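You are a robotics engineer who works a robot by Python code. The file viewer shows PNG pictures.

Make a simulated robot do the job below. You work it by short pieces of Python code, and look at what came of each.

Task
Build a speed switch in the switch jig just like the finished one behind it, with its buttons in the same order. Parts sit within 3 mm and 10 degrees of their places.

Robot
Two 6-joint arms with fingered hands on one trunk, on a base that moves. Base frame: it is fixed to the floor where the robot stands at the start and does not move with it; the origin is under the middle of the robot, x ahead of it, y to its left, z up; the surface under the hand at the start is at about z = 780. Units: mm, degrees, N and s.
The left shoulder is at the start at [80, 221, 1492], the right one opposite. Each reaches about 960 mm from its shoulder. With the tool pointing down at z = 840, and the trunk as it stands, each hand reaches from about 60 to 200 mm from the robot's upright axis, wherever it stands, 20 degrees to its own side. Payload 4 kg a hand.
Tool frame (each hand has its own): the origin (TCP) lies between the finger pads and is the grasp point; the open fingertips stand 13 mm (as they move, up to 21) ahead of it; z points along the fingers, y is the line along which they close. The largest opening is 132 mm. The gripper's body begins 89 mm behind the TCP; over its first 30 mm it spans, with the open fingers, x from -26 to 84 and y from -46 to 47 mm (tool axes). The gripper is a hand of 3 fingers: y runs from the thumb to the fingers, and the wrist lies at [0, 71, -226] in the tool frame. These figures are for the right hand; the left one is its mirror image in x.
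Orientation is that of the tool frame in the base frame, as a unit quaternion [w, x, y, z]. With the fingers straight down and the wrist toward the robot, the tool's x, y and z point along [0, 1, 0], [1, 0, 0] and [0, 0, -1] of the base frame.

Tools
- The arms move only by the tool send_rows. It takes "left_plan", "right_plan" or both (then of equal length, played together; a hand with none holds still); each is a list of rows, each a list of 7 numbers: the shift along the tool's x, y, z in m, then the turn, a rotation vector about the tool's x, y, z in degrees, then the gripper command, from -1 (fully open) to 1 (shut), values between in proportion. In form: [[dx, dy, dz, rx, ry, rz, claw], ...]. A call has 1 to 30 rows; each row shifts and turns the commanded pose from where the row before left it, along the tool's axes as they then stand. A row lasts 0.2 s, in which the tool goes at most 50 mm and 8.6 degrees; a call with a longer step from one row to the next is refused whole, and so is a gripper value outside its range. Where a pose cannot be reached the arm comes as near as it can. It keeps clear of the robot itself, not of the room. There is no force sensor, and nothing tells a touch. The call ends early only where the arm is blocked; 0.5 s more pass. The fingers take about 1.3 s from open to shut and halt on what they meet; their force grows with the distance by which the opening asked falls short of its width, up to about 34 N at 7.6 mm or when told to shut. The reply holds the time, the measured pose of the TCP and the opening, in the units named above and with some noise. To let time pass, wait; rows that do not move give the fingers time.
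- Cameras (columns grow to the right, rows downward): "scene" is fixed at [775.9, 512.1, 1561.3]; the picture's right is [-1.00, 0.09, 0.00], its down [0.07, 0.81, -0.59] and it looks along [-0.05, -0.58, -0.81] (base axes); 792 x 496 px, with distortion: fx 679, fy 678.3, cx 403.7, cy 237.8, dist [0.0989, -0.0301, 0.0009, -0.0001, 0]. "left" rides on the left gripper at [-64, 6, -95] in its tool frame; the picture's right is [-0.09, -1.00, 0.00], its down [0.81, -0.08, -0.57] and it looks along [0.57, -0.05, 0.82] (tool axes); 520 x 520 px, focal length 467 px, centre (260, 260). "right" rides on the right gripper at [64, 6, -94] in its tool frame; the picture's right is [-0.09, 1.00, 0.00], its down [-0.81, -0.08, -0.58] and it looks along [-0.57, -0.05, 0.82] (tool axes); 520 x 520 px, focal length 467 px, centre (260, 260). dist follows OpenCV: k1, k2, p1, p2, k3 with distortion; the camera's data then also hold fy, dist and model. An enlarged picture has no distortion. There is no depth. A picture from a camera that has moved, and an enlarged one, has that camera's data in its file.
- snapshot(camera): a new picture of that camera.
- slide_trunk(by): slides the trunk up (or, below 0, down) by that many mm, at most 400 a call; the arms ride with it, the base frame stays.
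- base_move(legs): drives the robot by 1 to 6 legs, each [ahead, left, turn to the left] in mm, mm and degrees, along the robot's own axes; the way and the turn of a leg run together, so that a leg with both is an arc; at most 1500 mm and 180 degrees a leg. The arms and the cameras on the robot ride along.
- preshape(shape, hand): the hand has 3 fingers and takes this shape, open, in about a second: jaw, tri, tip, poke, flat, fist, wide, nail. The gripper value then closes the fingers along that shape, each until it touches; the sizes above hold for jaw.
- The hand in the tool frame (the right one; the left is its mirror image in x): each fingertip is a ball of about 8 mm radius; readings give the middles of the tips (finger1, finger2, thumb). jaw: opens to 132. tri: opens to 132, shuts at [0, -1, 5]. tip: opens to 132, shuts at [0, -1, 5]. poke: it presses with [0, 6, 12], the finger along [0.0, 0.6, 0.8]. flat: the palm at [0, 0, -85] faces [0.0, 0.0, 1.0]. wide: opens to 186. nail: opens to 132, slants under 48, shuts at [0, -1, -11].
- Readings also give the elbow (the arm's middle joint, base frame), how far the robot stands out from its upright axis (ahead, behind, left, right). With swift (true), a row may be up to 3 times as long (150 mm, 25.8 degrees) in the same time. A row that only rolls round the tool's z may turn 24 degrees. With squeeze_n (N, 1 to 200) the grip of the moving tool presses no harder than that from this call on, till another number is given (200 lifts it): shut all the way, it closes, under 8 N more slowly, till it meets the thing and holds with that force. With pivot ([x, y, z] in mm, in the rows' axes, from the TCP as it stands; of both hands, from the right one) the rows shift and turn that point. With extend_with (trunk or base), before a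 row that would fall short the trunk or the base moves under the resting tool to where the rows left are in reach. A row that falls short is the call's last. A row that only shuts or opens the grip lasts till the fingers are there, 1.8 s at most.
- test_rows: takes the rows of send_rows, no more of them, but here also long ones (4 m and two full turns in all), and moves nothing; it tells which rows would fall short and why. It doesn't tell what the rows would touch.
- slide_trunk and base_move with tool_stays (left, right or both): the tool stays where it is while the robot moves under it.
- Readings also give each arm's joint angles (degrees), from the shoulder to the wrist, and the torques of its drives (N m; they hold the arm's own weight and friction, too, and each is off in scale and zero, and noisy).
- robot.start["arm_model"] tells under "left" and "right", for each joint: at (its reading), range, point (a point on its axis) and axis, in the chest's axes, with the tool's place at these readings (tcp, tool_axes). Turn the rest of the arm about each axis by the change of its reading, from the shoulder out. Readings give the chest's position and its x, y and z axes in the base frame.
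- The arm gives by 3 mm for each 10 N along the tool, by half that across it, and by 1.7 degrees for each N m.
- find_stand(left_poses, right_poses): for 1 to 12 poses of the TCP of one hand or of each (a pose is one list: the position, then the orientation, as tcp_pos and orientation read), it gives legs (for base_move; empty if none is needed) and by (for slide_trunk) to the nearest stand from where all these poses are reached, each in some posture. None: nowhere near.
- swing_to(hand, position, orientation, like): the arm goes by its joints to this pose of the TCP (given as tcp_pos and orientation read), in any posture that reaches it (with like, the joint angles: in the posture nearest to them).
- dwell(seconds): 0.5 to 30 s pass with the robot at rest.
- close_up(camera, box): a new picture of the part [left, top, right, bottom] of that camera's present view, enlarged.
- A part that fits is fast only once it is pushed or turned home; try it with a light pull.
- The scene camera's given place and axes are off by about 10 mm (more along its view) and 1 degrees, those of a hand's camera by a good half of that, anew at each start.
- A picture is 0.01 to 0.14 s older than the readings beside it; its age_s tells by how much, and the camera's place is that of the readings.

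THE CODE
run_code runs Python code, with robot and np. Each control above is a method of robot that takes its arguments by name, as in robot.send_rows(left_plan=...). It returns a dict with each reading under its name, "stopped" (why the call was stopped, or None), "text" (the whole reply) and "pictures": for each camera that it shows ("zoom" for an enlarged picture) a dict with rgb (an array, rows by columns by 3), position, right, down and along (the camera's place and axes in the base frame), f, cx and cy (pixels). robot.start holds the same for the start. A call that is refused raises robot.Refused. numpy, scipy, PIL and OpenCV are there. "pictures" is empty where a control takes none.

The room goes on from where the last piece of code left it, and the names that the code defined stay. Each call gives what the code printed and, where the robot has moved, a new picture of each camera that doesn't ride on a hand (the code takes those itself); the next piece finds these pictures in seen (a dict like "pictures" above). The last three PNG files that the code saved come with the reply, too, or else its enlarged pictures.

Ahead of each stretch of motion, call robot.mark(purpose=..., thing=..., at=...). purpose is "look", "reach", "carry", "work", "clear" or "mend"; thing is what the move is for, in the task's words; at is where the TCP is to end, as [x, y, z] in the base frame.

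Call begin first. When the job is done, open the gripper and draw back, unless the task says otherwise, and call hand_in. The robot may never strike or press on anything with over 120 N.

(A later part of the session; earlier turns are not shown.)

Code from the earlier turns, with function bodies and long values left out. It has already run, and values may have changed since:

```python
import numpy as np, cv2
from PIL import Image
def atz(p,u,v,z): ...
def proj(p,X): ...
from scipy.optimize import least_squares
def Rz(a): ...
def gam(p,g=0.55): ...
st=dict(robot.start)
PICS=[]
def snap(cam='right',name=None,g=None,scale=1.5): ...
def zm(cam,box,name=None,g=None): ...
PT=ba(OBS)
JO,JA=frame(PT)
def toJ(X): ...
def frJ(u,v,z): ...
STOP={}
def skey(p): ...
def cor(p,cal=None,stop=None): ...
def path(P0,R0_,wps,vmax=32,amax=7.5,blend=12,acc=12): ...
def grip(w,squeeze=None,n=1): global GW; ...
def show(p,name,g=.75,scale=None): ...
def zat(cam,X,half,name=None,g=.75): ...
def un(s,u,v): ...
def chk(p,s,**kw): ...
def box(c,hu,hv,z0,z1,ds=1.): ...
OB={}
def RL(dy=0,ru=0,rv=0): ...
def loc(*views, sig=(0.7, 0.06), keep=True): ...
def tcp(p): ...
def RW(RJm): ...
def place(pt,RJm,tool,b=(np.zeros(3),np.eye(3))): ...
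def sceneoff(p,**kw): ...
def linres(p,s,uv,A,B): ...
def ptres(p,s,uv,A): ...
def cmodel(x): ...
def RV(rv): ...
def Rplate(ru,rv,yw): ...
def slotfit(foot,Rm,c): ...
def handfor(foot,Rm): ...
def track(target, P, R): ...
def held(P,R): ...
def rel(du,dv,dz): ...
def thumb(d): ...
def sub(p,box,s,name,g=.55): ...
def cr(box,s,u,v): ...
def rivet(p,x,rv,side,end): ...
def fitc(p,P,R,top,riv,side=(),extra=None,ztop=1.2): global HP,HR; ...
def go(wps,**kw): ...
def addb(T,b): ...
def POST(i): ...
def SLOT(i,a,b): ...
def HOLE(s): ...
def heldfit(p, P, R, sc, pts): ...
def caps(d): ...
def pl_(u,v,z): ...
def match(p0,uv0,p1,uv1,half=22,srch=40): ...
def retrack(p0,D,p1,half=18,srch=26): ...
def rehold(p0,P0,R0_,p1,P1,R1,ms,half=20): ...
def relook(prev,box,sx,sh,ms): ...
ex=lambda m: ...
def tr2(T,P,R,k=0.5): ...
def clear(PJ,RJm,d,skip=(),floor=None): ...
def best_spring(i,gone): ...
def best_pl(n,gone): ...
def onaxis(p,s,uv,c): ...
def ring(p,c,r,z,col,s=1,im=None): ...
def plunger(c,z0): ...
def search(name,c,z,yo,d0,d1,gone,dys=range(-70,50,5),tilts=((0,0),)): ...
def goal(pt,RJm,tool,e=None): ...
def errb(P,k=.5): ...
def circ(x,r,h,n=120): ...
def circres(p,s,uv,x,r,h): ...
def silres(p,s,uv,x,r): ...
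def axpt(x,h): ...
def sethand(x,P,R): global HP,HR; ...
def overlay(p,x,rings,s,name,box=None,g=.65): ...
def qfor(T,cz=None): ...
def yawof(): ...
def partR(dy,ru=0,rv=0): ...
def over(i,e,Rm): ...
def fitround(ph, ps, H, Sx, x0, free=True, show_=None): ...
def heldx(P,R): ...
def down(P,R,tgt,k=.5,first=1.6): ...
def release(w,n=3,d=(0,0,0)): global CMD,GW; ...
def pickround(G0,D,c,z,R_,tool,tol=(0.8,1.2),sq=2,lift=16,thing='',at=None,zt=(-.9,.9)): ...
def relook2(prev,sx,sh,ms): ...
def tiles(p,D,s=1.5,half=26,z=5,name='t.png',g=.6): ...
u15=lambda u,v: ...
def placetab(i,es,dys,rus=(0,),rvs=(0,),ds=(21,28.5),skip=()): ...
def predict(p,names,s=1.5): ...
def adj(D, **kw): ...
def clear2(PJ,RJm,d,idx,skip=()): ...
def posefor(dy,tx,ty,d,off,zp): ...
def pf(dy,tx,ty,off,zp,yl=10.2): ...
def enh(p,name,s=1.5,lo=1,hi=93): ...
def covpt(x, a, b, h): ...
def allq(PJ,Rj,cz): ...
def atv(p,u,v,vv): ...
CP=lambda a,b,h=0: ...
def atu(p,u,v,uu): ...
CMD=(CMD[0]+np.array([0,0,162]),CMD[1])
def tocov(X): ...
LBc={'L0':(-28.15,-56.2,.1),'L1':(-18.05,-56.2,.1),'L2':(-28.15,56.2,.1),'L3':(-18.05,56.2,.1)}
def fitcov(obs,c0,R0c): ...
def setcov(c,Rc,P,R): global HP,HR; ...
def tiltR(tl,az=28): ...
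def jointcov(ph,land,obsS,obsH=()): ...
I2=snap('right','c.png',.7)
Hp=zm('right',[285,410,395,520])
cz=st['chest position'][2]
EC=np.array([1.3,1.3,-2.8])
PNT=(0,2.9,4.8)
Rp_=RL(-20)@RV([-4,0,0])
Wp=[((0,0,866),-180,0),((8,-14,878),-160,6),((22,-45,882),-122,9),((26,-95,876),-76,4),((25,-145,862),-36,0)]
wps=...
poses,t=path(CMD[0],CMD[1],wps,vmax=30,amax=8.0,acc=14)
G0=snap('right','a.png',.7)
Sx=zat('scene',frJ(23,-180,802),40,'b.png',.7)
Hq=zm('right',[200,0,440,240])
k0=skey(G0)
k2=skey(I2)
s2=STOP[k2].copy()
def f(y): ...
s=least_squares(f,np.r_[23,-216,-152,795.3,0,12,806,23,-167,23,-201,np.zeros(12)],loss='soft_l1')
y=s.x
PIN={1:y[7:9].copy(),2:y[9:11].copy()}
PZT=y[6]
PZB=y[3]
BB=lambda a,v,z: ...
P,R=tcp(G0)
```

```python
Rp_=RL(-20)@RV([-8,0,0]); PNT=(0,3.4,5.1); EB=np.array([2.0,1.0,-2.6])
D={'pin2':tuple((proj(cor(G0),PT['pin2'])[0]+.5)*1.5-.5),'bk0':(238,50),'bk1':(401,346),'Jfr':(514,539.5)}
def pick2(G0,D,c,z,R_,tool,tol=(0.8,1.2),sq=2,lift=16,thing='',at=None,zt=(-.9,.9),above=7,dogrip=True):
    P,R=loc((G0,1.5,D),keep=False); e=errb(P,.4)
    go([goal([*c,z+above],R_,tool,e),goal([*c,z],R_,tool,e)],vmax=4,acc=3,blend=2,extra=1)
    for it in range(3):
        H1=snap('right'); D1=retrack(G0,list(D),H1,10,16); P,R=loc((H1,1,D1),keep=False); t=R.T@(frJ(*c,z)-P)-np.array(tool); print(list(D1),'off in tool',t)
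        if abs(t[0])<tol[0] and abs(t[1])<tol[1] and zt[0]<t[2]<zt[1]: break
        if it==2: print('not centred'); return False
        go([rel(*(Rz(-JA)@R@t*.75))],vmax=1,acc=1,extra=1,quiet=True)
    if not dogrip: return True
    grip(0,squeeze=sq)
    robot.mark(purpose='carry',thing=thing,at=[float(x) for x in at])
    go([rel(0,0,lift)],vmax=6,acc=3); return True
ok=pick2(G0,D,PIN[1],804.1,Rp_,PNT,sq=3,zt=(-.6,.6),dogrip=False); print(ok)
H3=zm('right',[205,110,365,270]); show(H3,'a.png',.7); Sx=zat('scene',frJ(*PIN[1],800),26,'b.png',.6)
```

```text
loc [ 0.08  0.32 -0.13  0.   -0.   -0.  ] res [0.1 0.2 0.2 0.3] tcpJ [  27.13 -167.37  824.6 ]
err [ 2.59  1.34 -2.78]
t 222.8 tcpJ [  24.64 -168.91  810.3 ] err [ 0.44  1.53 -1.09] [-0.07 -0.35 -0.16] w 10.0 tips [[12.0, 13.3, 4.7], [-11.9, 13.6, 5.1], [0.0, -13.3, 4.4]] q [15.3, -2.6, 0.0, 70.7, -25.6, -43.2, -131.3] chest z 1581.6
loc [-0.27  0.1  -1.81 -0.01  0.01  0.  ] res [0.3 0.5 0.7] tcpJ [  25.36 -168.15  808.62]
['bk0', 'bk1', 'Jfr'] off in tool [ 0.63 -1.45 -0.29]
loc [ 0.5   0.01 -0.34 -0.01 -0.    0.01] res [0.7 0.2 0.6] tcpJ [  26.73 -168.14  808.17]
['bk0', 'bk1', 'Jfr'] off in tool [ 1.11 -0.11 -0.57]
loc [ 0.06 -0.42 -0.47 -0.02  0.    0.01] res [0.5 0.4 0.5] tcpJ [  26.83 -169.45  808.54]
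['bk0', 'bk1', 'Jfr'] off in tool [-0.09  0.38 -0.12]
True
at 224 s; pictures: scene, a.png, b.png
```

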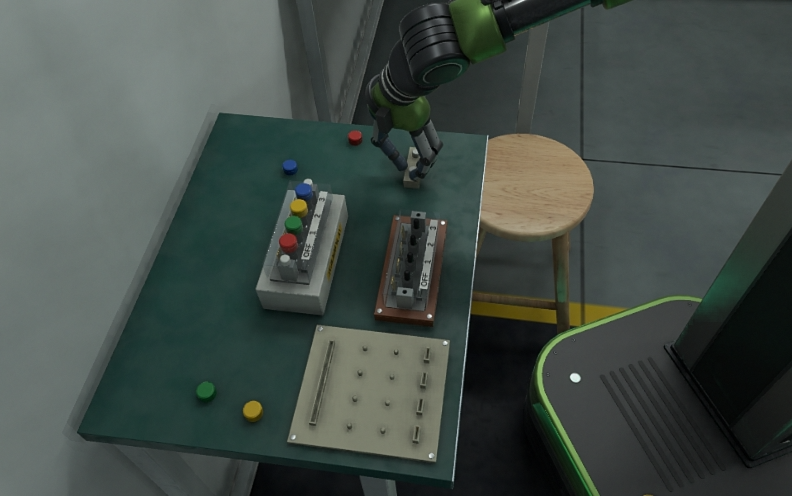

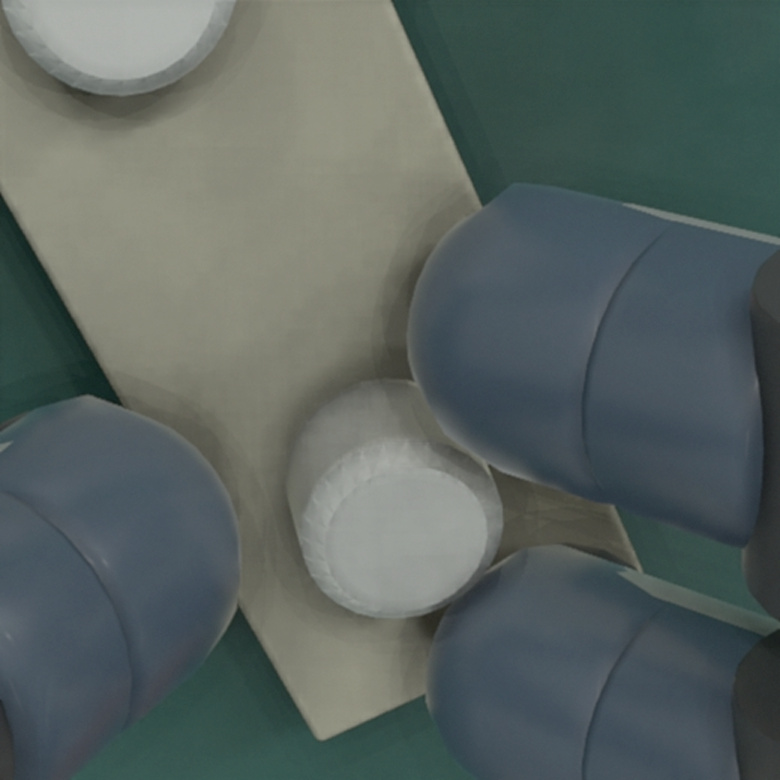

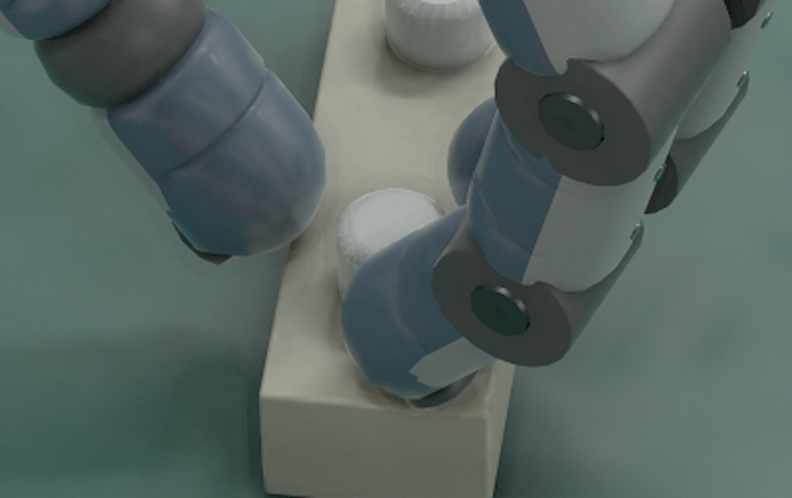

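```python
grip(0,squeeze=3)
Hg=zm('right',[205,110,365,270])
robot.mark(purpose='carry',thing='pin',at=[float(x) for x in frJ(0,63,850)])
go([rel(0,0,24)],vmax=6,acc=3)
H2=snap('right'); H3=zm('right',[205,110,365,270]); Image.fromarray(np.hstack([gam(Hg,.7),gam(H3,.7)])).save('a.png'); Sx=zat('scene',frJ(*PIN[1],815),26,'b.png',.6)
```

```text
t 225.2 tcpJ [  27.59 -170.46  810.2 ] err [ 2.67  1.63 -1.66] [ 0.   -0.44 -0.17] w 1.4 tips [[11.7, 7.5, 4.8], [-12.2, 7.6, 5.7], [-0.6, -10.7, 3.4]] q [15.6, -2.4, 0.0, 70.6, -25.4, -43.0, -131.7] chest z 1581.6
t 226.9 tcpJ [  25.21 -170.83  833.6 ] err [ 0.29  1.26 -2.26] [-0.21  0.14 -0.14] w 0.5 tips [[11.7, 7.5, 4.8], [-12.5, 8.2, 5.8], [-0.2, -10.1, 2.9]] q [15.7, -4.2, 0.0, 77.0, -23.3, -47.7, -134.8] chest z 1581.6
at 227 s; pictures: scene, a.png, b.png
```

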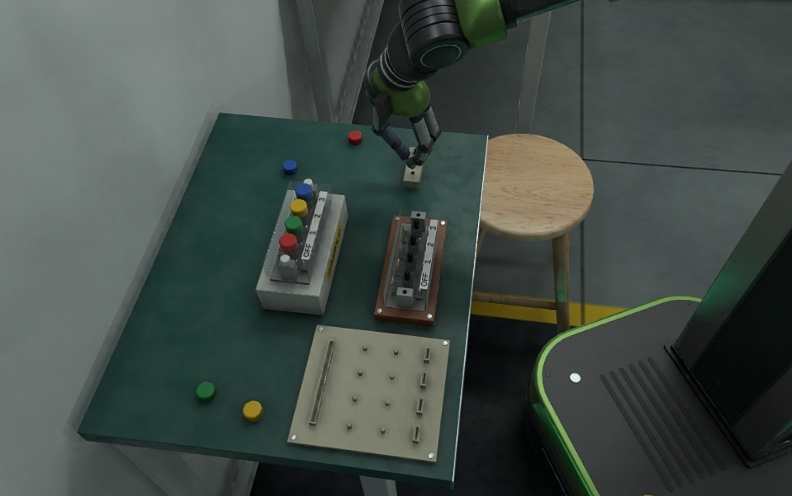

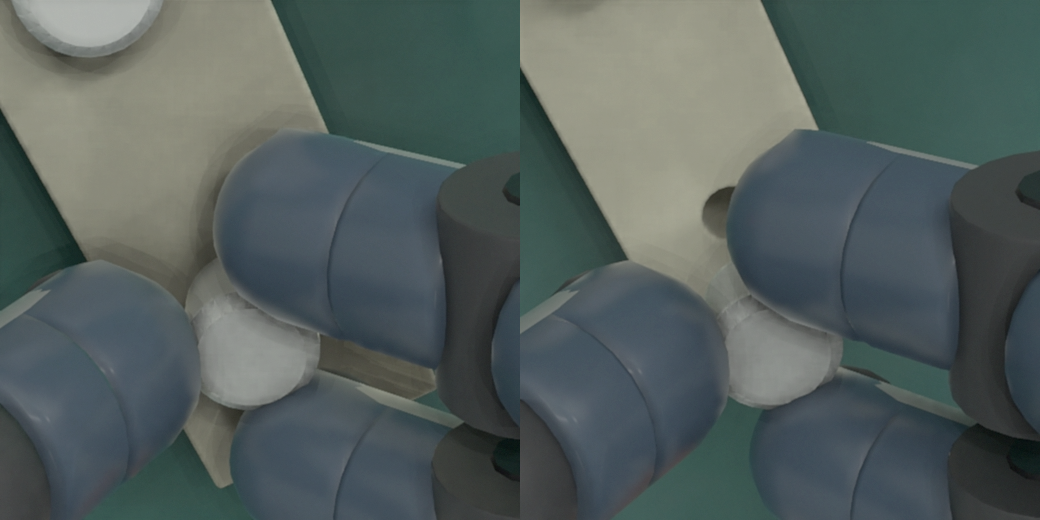

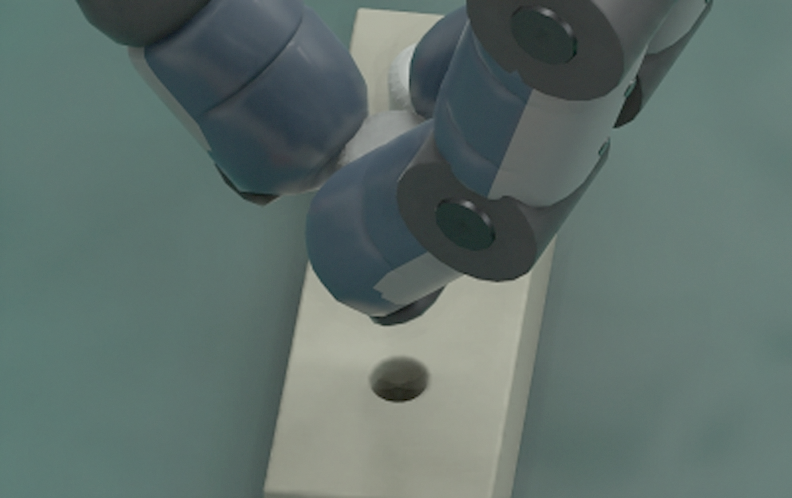

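```python
def cropz(p,box,s,lo=40,hi=190):
    im=p['rgb'][box[1]:box[3],box[0]:box[2]].astype(float); im=np.clip((im-lo)/(hi-lo),0,1)*255
    return cv2.resize(im.astype(np.uint8),None,fx=s,fy=s,interpolation=cv2.INTER_CUBIC)
Image.fromarray(np.hstack([cropz(Hg,[160,200,350,430],4),cropz(H3,[160,200,350,430],4)])).save('a.png')
Hz=zm('right',[240,160,328,248]); Image.fromarray(cropz(Hz,[0,0,520,520],1.5,50,170)).save('b.png')
```

```text
at 227 s; pictures: a.png, b.png
```

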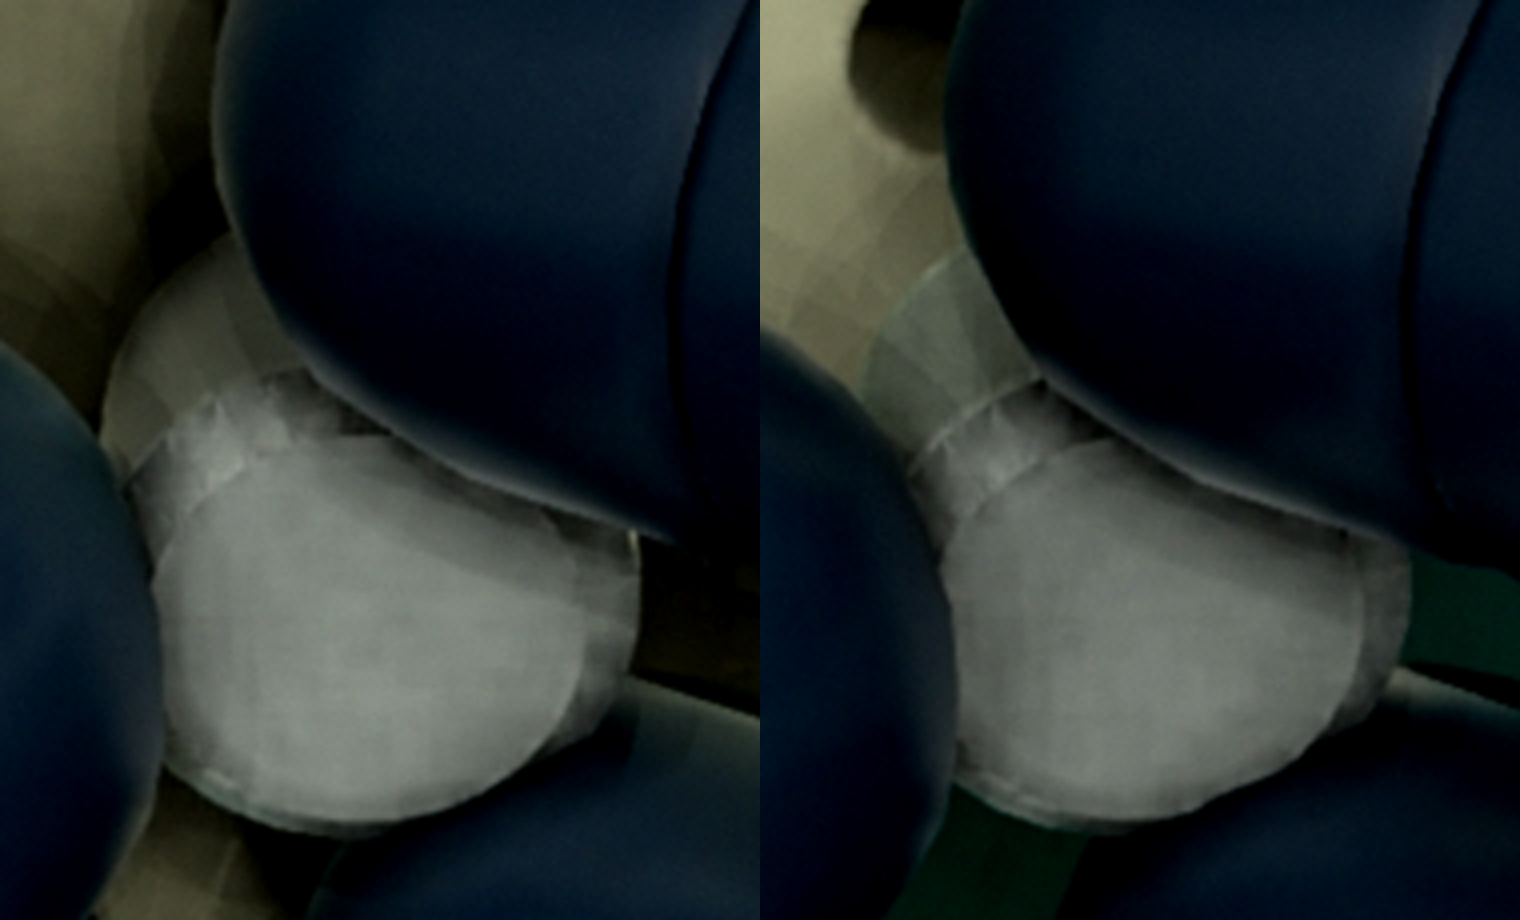

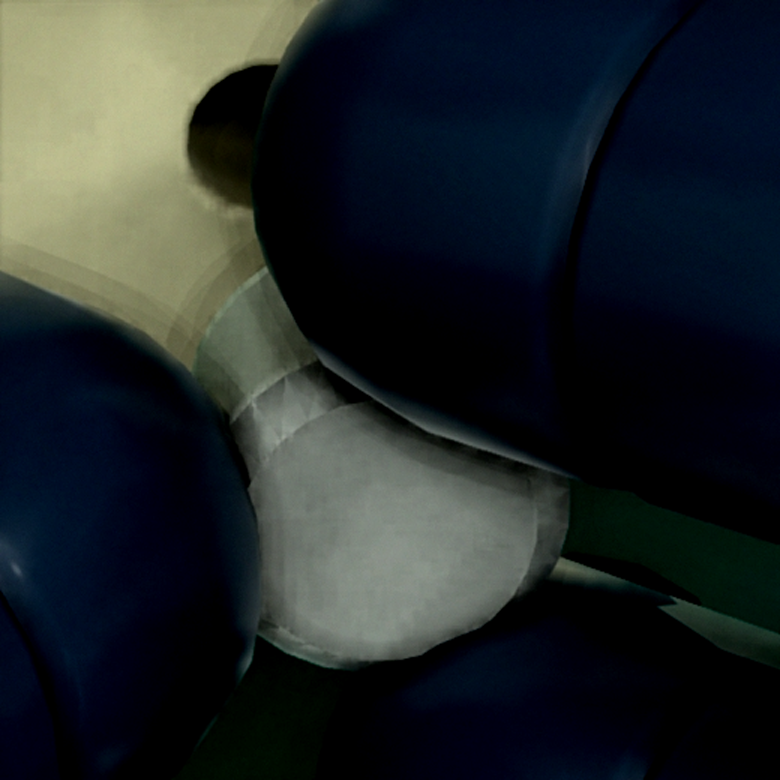

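```python
P,R=loc((H2,1,retrack(G0,['bk0','bk1','Jfr','pin2'],H2,10,18)),keep=False)
def fitrings(p,s,pts,x0,ztool=None,sgz=.3,sgt=10,H_=9.4):
    P,R=tcp(p)
    def f(x):
        out=[circres(p,s,uv,x,r_,h)/.08 for (r_,h),L in pts for uv in L]
        if ztool is not None: out.append(((R.T@(axpt(x,H_)-P))[2]-ztool)/sgz)
        return np.r_[out,(x[3:]-x0[3:])/sgt]
    s_=least_squares(f,x0,loss='soft_l1'); x=s_.x; ax=R.T@(axpt(x,1)-axpt(x,0))
    print(np.round(s_.fun,1)); print('top in tool',R.T@(axpt(x,H_)-P),'axis',np.degrees(ax[:2])); return x
cv_=lambda L,dx=0:[((u-dx+.5)/4-.5+160,(v+.5)/4-.5+200) for u,v in L]
FL,CH_,BO=(4.67,9.4),(6,8.1),(6,0)
Pg,Rg=tcp(Hg); xg0=np.r_[toJ(Pg+Rg@[0,3.4,4.6])-[0,0,9.4],0,0]
xg=fitrings(Hg,1,[(FL,cv_([(150,590),(200,487),(300,440),(380,435),(555,520),(585,630),(545,745),(400,818),(250,800)])),(CH_,cv_([(130,480),(200,405),(290,368),(640,580),(620,700),(340,835)])),(BO,cv_([(103,420),(130,330),(180,270),(232,232)]))],xg0,4.6); print(xg)
x3=fitrings(H3,1,[(FL,cv_([(185,550),(240,485),(340,440),(600,560),(600,660),(545,750),(400,818)])),(CH_,cv_([(150,470),(205,415),(285,378),(650,580),(630,690),(350,835)])),(BO,cv_([(105,380),(135,310),(205,248)]))],np.r_[toJ(P+R@[0,3.4,4.6])-[0,0,9.4],0,0],4.6); print(x3)
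pinr=[FL,CH_,BO,(2.5,-11)]
overlay(Hz,x3,pinr,1.5,'a.png'); overlay(Sx,x3,pinr,1.5,'b.png')
```

```text
loc [-0.22 -1.64 -0.95 -0.01  0.01 -0.01] res [ 0.6 17.7  0.4] tcpJ [  26.34 -170.55  833.05]
[ 2.1  4.1  1.3 -0.1  1.3  0.3  1.9  0.6  3.  -0.4 -0.1 -1.4 -0.5  1.2 -1.6 -0.1  0.3 -0.   0.3 -1.1  0.6  0.7]
top in tool [-0.1   2.42  4.27] axis [ 2.81 -0.66]
[  23.17 -167.45  797.24    5.53    6.7 ]
[ 1.8  1.1 -0.   2.3  1.4  0.7  1.   0.6  0.  -2.  -1.4  0.4 -0.9 -0.   1.  -0.4 -0.6  0.4  0.4]
top in tool [-0.17  2.8   4.42] axis [2.17 2.57]
[  22.51 -168.61  819.71    3.8     4.33]
at 227 s; pictures: a.png, b.png
```

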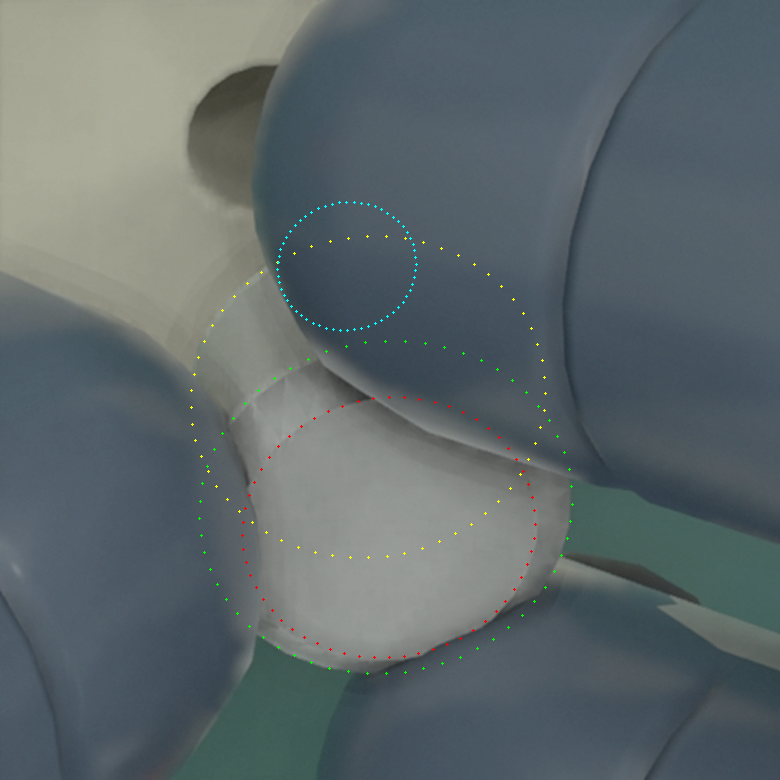

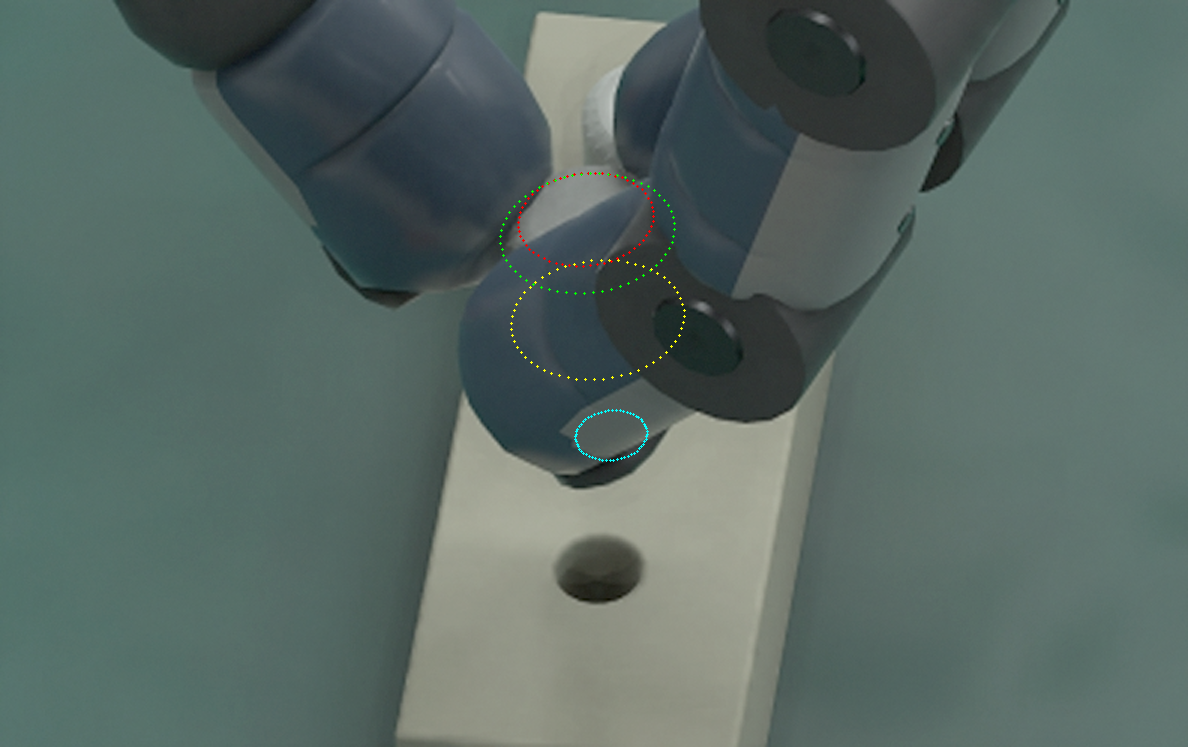

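```python
Hpre=[p for p in PICS if p['cam']=='right' and abs(p['f']-Hg['f'])<2 and p['id']<Hg['id']][-1]
Image.fromarray(cropz(Hpre,[160,220,350,430],4,60,170)).save('a.png')
Pp,Rp=tcp(Hpre); xx=np.r_[PIN[1],PZB,0,0]
overlay(Hpre,xx,pinr[:3],4,'b.png',box=[160,220,350,430]); print(Rp.T@(axpt(xx,9.4)-Pp))
```

```text
[-0.09  3.85  4.45]
at 227 s; pictures: a.png, b.png
```

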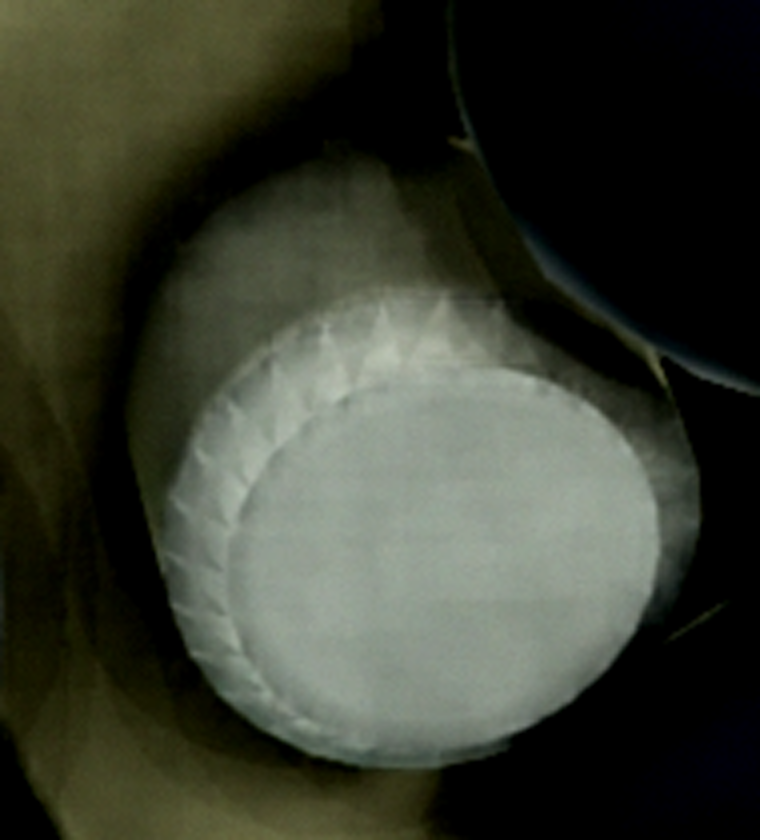

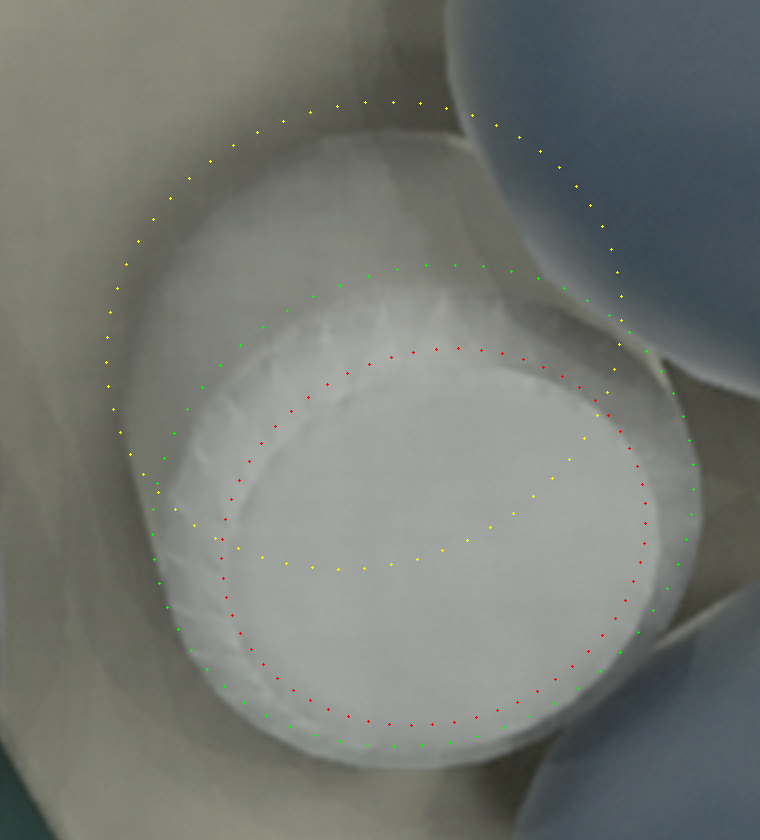

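```python
cw_=lambda L:[((u+.5)/4-.5+160,(v+.5)/4-.5+220) for u,v in L]
Lf=cw_([(228,560),(250,480),(320,405),(440,367),(540,378),(625,440),(660,540),(620,660),(520,733),(400,752),(290,710),(240,640)])
Lc=cw_([(165,530),(205,415),(290,325),(420,288),(520,300),(660,385),(700,500),(680,590),(400,768),(250,725),(180,630)])
Lb=cw_([(127,380),(150,285),(220,195),(320,140),(400,130),(460,138)])
def f(y):
    x=np.r_[y[:3],y[3:5]]; rf,rc,hc,hb=y[5:9]
    return np.r_[[circres(Hpre,1,uv,x,rf,9.4)/.08 for uv in Lf],[circres(Hpre,1,uv,x,rc,hc)/.08 for uv in Lc],[circres(Hpre,1,uv,x,rc,hb)/.08 for uv in Lb],(y[2]-PZB)/.2,y[3]/.5,y[4]/2]
s=least_squares(f,np.r_[PIN[1],PZB,0,0,4.67,6,8.1,0]); print(s.x,np.round(s.fun,1)); y=s.x
FL,CH_,BO=(y[5],9.4),(y[6],y[7]),(y[6],y[8])
xg=fitrings(Hg,1,[(FL,cv_([(150,590),(200,487),(300,440),(380,435),(555,520),(585,630),(545,745),(400,818),(250,800)])),(CH_,cv_([(130,480),(200,405),(290,368),(640,580),(620,700),(340,835)])),(BO,cv_([(103,420),(130,330),(180,270),(232,232)]))],xg0,4.5); print(xg)
x3=fitrings(H3,1,[(FL,cv_([(185,550),(240,485),(340,440),(600,560),(600,660),(545,750),(400,818)])),(CH_,cv_([(150,470),(205,415),(285,378),(650,580),(630,690),(350,835)])),(BO,cv_([(105,380),(135,310),(205,248)]))],np.r_[toJ(P+R@[0,3.4,4.6])-[0,0,9.4],0,0],4.5); print(x3)
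```

```text
[  22.64 -167.13  795.24    0.71    1.01    4.81    5.98    8.03    0.26] [-1.2  0.2  0.9 -0.   0.4  0.   0.1  0.7  0.2  0.2 -0.  -1.2 -0.6  0.1  2.3  0.4 -1.4 -0.5 -0.3 -1.1  0.7  1.9 -0.2 -0.8 -0.8 -0.1  0.8  0.3 -0.3  0.   1.4  0.5]
[ 0.   2.7  0.7 -0.5  0.6 -0.8  0.6 -0.5  1.5 -0.4  0.2 -0.8  0.3  2.2 -0.1  0.   0.3 -0.1  0.4 -0.6  0.4  0.7]
top in tool [-0.17  2.37  4.32] axis [ 1.4  -0.99]
[  23.09 -167.59  797.17    4.31    7.5 ]
[ 0.2  0.2 -0.4  1.3  0.1 -0.5 -0.3  0.7  0.5 -1.3 -0.5  1.5  0.4 -0.3  0.9 -0.3 -0.3  0.3  0.5]
top in tool [-0.22  2.76  4.42] axis [0.78 2.55]
[  22.48 -168.78  819.7     2.5     4.84]
at 227 s; pictures: none, as the robot has not moved
```

```python
sethand(x3,P,R)
OB['cover']=box((0,0.4),28.8,70,829.6,829.7,1.5) if 1 else None
print(OB['cover'].min(0),OB['cover'].max(0))
def pintab(s,hs,dys,ds=(18.5,24)):
    for h_ in hs:
        out=[]
        for dy in dys:
            Rm=partR(dy); T=handfor([*HOLE(s)[:2],h_],Rm); out.append((dy,)+min(clear(toJ(T[0]),Rz(-JA)@T[1],d)[:2] for d in ds))
        print(h_,out)
pintab(1,(835,832),(-45,-35,-25,-15))
Rm=partR(-30); hp=np.array([*HOLE(1)[:2],846.])
T=addb(handfor(hp,Rm),-EB); T2=addb(handfor(hp+[0,0,14],Rm),-EB)
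go([rel(-1,6,26),(frJ(14,-85,886),RW(RL(-23)@RV([-6,0,0]))),(frJ(3,35,888),T[1]),T2,T],extra=1)
I0=snap('right','a.png',.7); Is=zat('scene',frJ(0,63,838),26,'b.png',.6)
Dj=predict(I0,['Jnl','Jfl','Kfr','Knr','g0','g1','pegA','g2',SLOT(3,-1,-1),SLOT(2,-1,-1)]); tiles(I0,Dj); print(list(Dj))
```

```text
part [  22.48 -168.78  819.7     2.5     4.84] foot in tool [-0.35  2.34 13.81] axis in tool deg [0.78 2.55]
[-28.8 -69.6 829.7] [ 28.8  70.4 829.7]
835 [(-45, 3.0, 'pl3'), (-35, 4.6, 'cover'), (-25, 3.6, 'pl3'), (-15, 1.4, 'pl3')]
832 [(-45, 1.7, 'cover'), (-35, 1.7, 'cover'), (-25, 1.9, 'cover'), (-15, 1.2, 'pl3')]
t 229.5 tcpJ [  1.76  63.85 858.8 ] err [ 0.86  2.98 -3.5 ] [-0.1  -0.21 -0.23] w 0.4 tips [[11.7, 7.5, 4.8], [-12.5, 8.2, 5.8], [-0.2, -10.1, 2.9]] q [-20.9, 11.5, 0.0, 62.0, -39.4, -71.4, -88.1] chest z 1583.1
['Jnl', 'Jfl', 'Kfr', 'Knr', 'g0', 'g1', 'pegA', 'g2', (np.float64(13.695016872638169), np.float64(33.35609521186107), 804.1), (np.float64(13.531530429417105), np.float64(5.356095211861062), 804.1)]
at 230 s; pictures: scene, a.png, b.png, t.png
```

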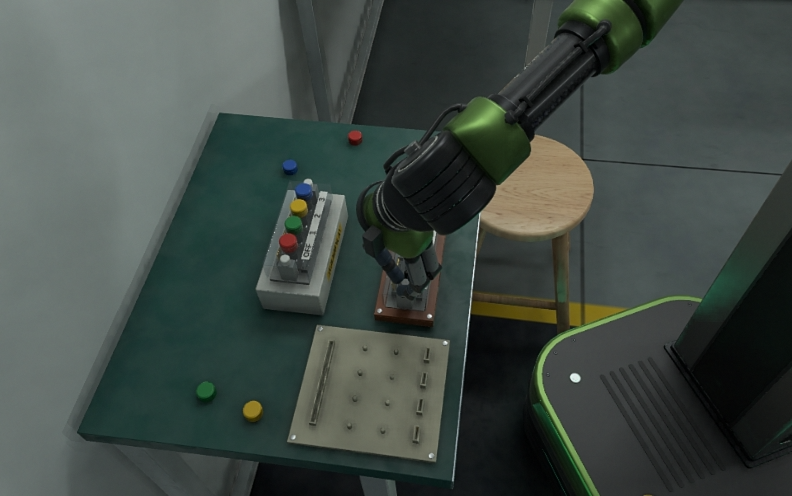

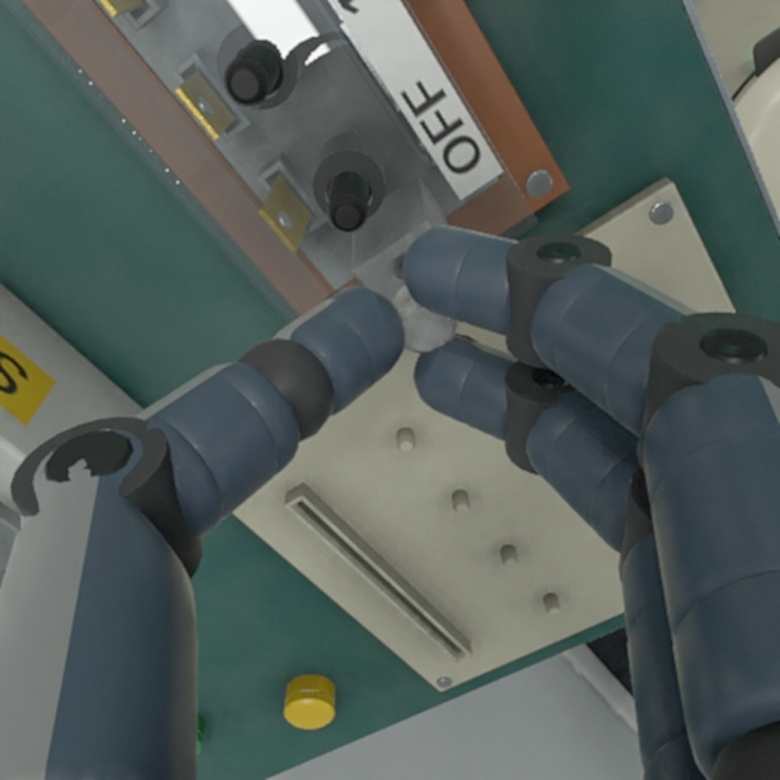

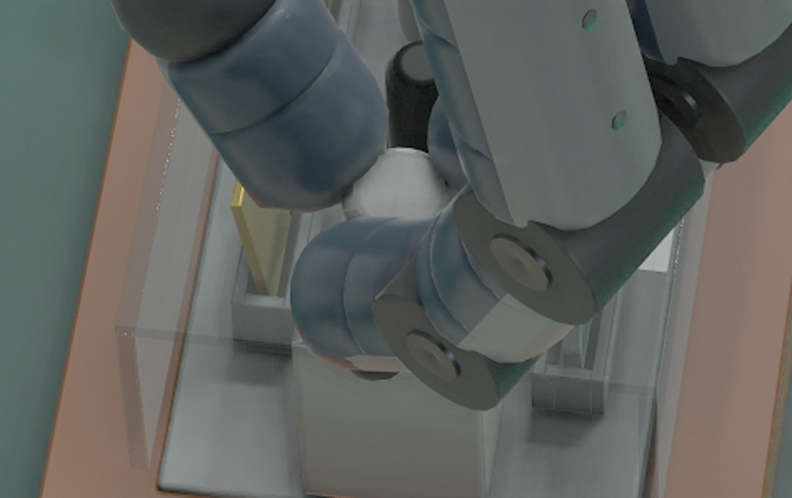

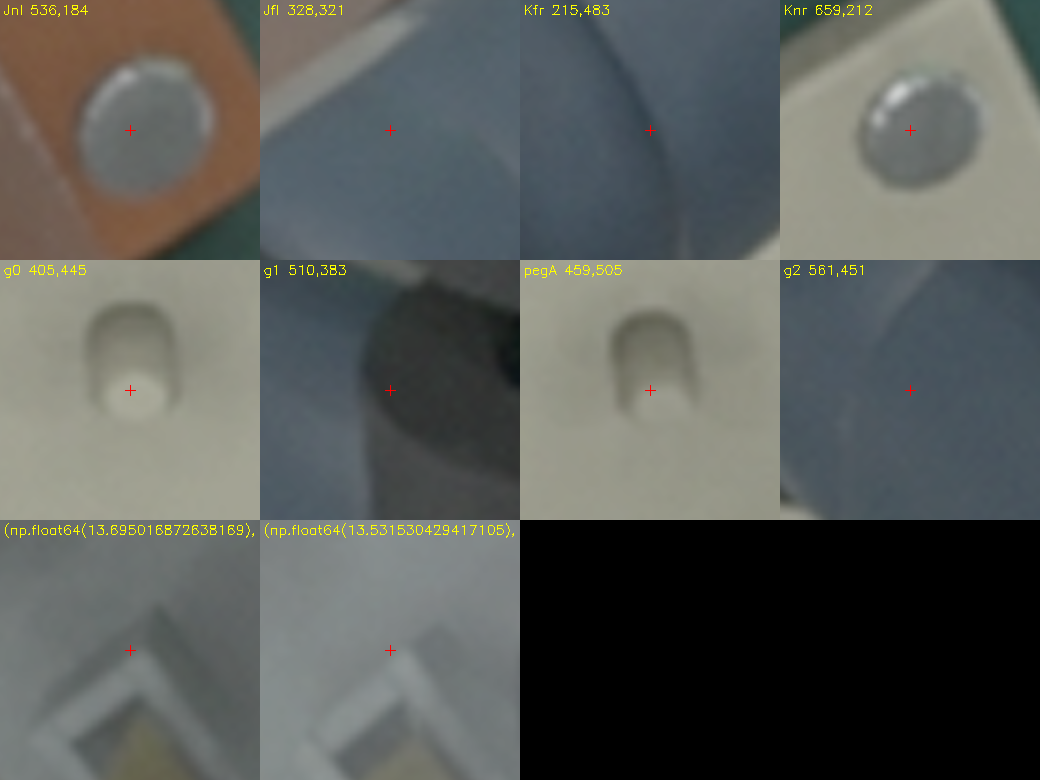

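```python
Dj=adj(Dj,Jnl=(145,130),Knr=(920,131),g0=(134,396),pegA=(659,402),k8=(141,647),k9=(404,648))
P,R=loc((I0,1.5,Dj),keep=False,sig=(.9,.1)); print(heldx(P,R),HOLE(1),Rz(-JA)@(P-CMD[0]))
Hz=zm('right',[240,160,328,248]); Image.fromarray(cropz(Hz,[0,0,520,520],1.5,40,170)).save('c.png')
Hw=zm('right',[215,70,365,220]); im=cv2.resize(gam(Hw,.6),None,fx=1.5,fy=1.5,interpolation=cv2.INTER_CUBIC)
for X in [pl_(*LBc['L2'][:2],829.8),pl_(*LBc['L3'][:2],829.8)]+[pl_(3*np.cos(a),63+3*np.sin(a),829.7) for a in np.linspace(0,6.28,16)]:
    q=(proj(cor(Hw),frJ(*X))[0]+.5)*1.5-.5; cv2.drawMarker(im,(int(q[0]),int(q[1])),(255,0,0),0,4)
Image.fromarray(im).save('a.png'); pinr=[FL,CH_,BO,(2.5,-11)]
overlay(Is,heldx(P,R),pinr,2,'b.png',box=[250,100,560,420])
```

```text
loc [ 0.49 -0.25 -0.43 -0.04  0.02  0.02] res [0.4 0.5 0.7 1.2 0.4 0.5] tcpJ [  1.01  64.18 858.35]
[ -1.43  65.79 844.64  -0.06  -0.15] (np.float64(0.4204728590236315), np.float64(63.48462709262261), 827.7) [ 0.11  3.32 -3.95]
at 230 s; pictures: c.png, a.png, b.png
```

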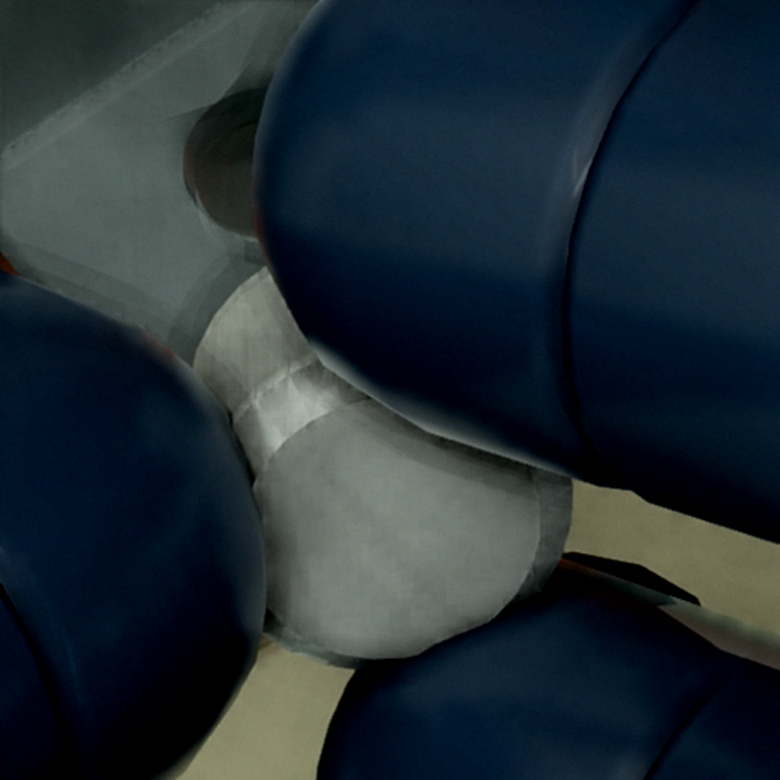

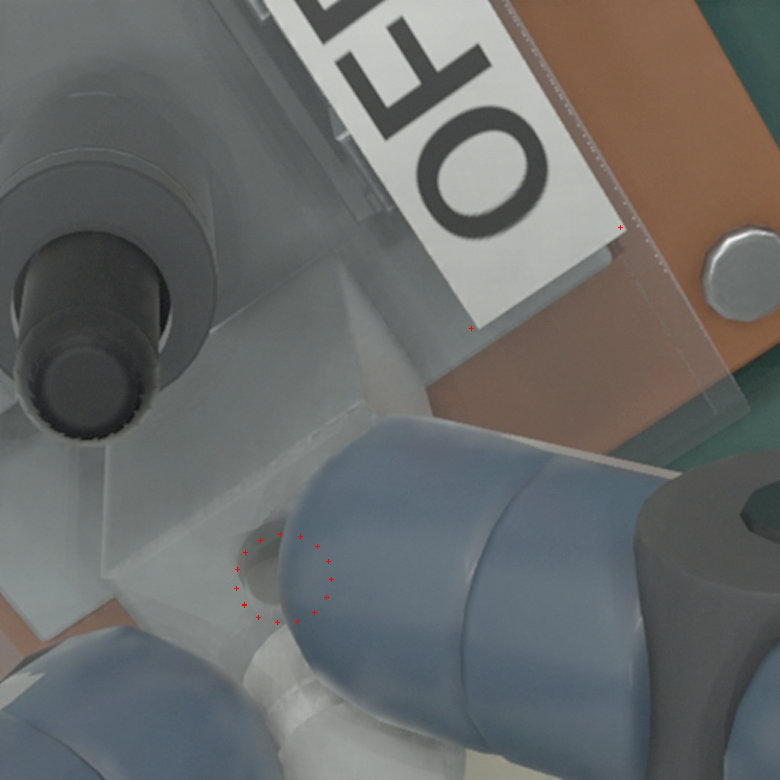

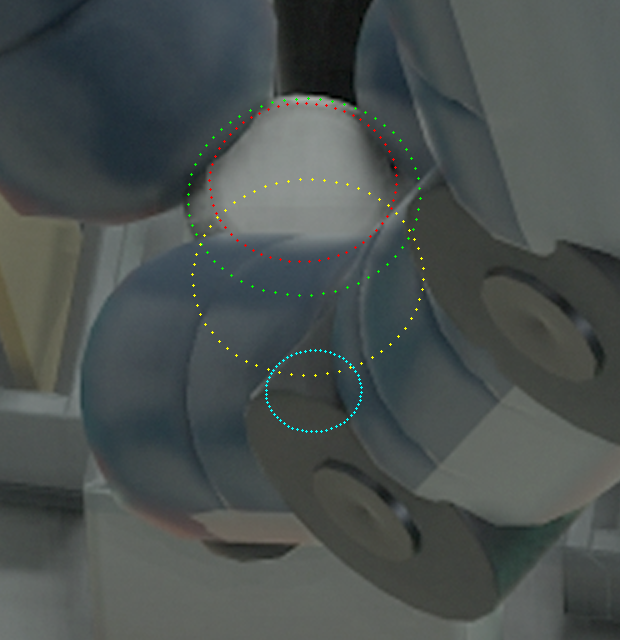

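```python
PINH=np.array([0.25,63.55]); foot=held(P,R)[0]+np.array([.12,-.2,.15]); d=np.r_[PINH,842.3]-foot; print(d)
go([rel(*d)],vmax=1.8,acc=1.8,extra=1)
def pinlook(I0,Dj,sc):
    I1=snap('right'); P,R=loc((I1,1,retrack(I0,list(Dj),I1,10,14)),keep=False,sig=(.9,.1)); x=heldx(P,R); print('pin',x)
    Hz=zm('right',[240,160,328,248]); overlay(Hz,x,pinr,1.5,'a.png',g=.7); Is=zat('scene',frJ(*sc),26); overlay(Is,x,pinr,2,'b.png',box=[250,100,560,420]); return P,R,Hz,Is
P,R,Hz,Is=pinlook(I0,Dj,(0,63,838))
```

```text
[ 1.56 -2.04 -2.49]
t 230.4 tcpJ [  3.8   60.95 857.3 ] err [ 1.35  2.13 -2.5 ] [-0.17 -0.12 -0.08] w 0.4 tips [[11.7, 7.5, 4.8], [-12.5, 8.2, 5.8], [-0.2, -10.1, 2.9]] q [-20.3, 11.6, 0.0, 61.5, -39.5, -70.7, -88.3] chest z 1583.1
loc [-0.26  0.35 -0.94 -0.    0.01 -0.  ] res [0.2 0.5 0.1 0.1 0.2 0.3] tcpJ [  3.54  61.51 856.38]
pin [  1.07  63.12 842.68  -0.05  -0.04]
at 230 s; pictures: scene, a.png, b.png
```

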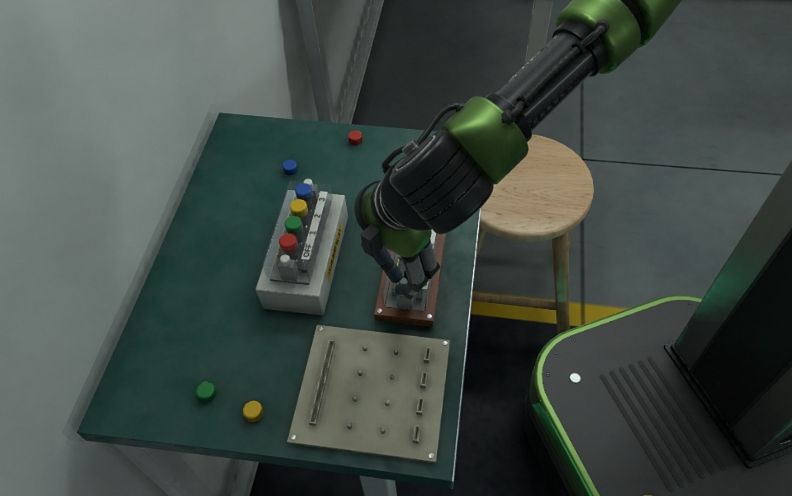

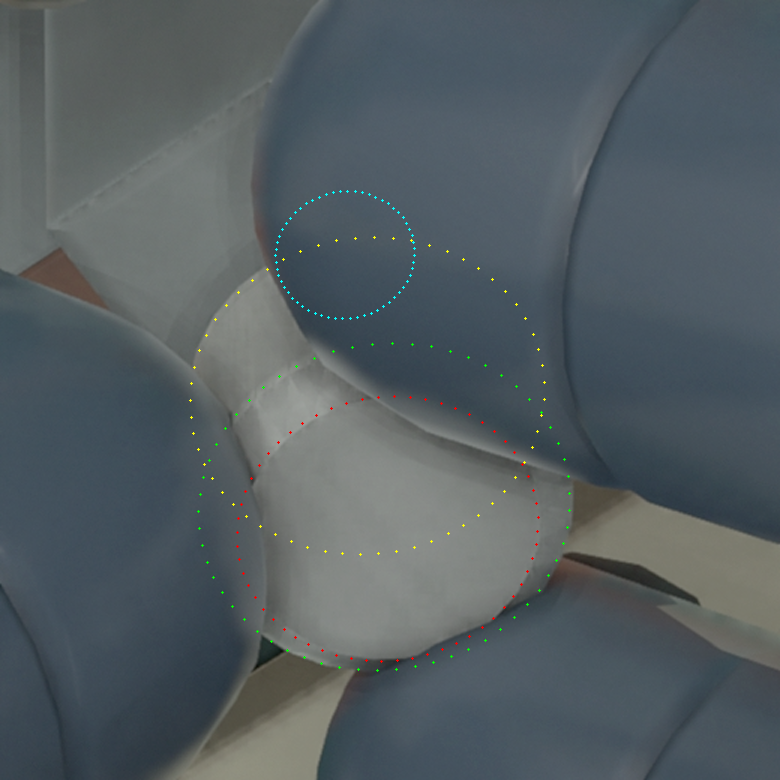

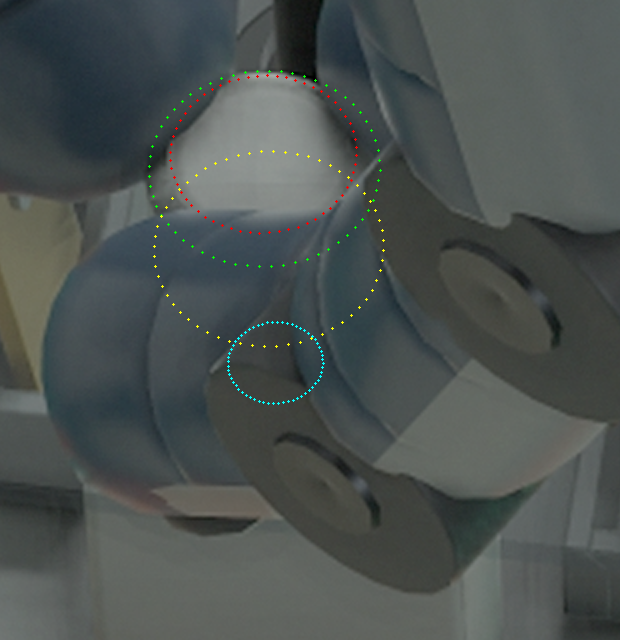

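```python
go([rel(-.6,.3,-.8),rel(-.6,.3,-7.0)],vmax=1.8,acc=1.5,blend=0,extra=1)
P,R,Hz,Is=pinlook(I0,Dj,(0,63,838))
```

```text
t 232.2 tcpJ [  3.03  61.17 850.2 ] err [ 1.17  2.05 -2.6 ] [-0.17 -0.12 -0.08] w 0.6 tips [[11.7, 7.5, 4.8], [-12.5, 8.2, 5.8], [-0.2, -10.1, 2.9]] q [-20.5, 12.2, 0.0, 59.3, -39.9, -69.5, -87.1] chest z 1583.1
loc [ 0.65  1.07  0.32  0.03 -0.04  0.01] res [0.1 0.5 0.4 0.3 0.1 0.2] tcpJ [  2.79  62.19 848.91]
pin [  0.36  63.8  835.21  -0.06  -0.17]
at 232 s; pictures: scene, a.png, b.png
```

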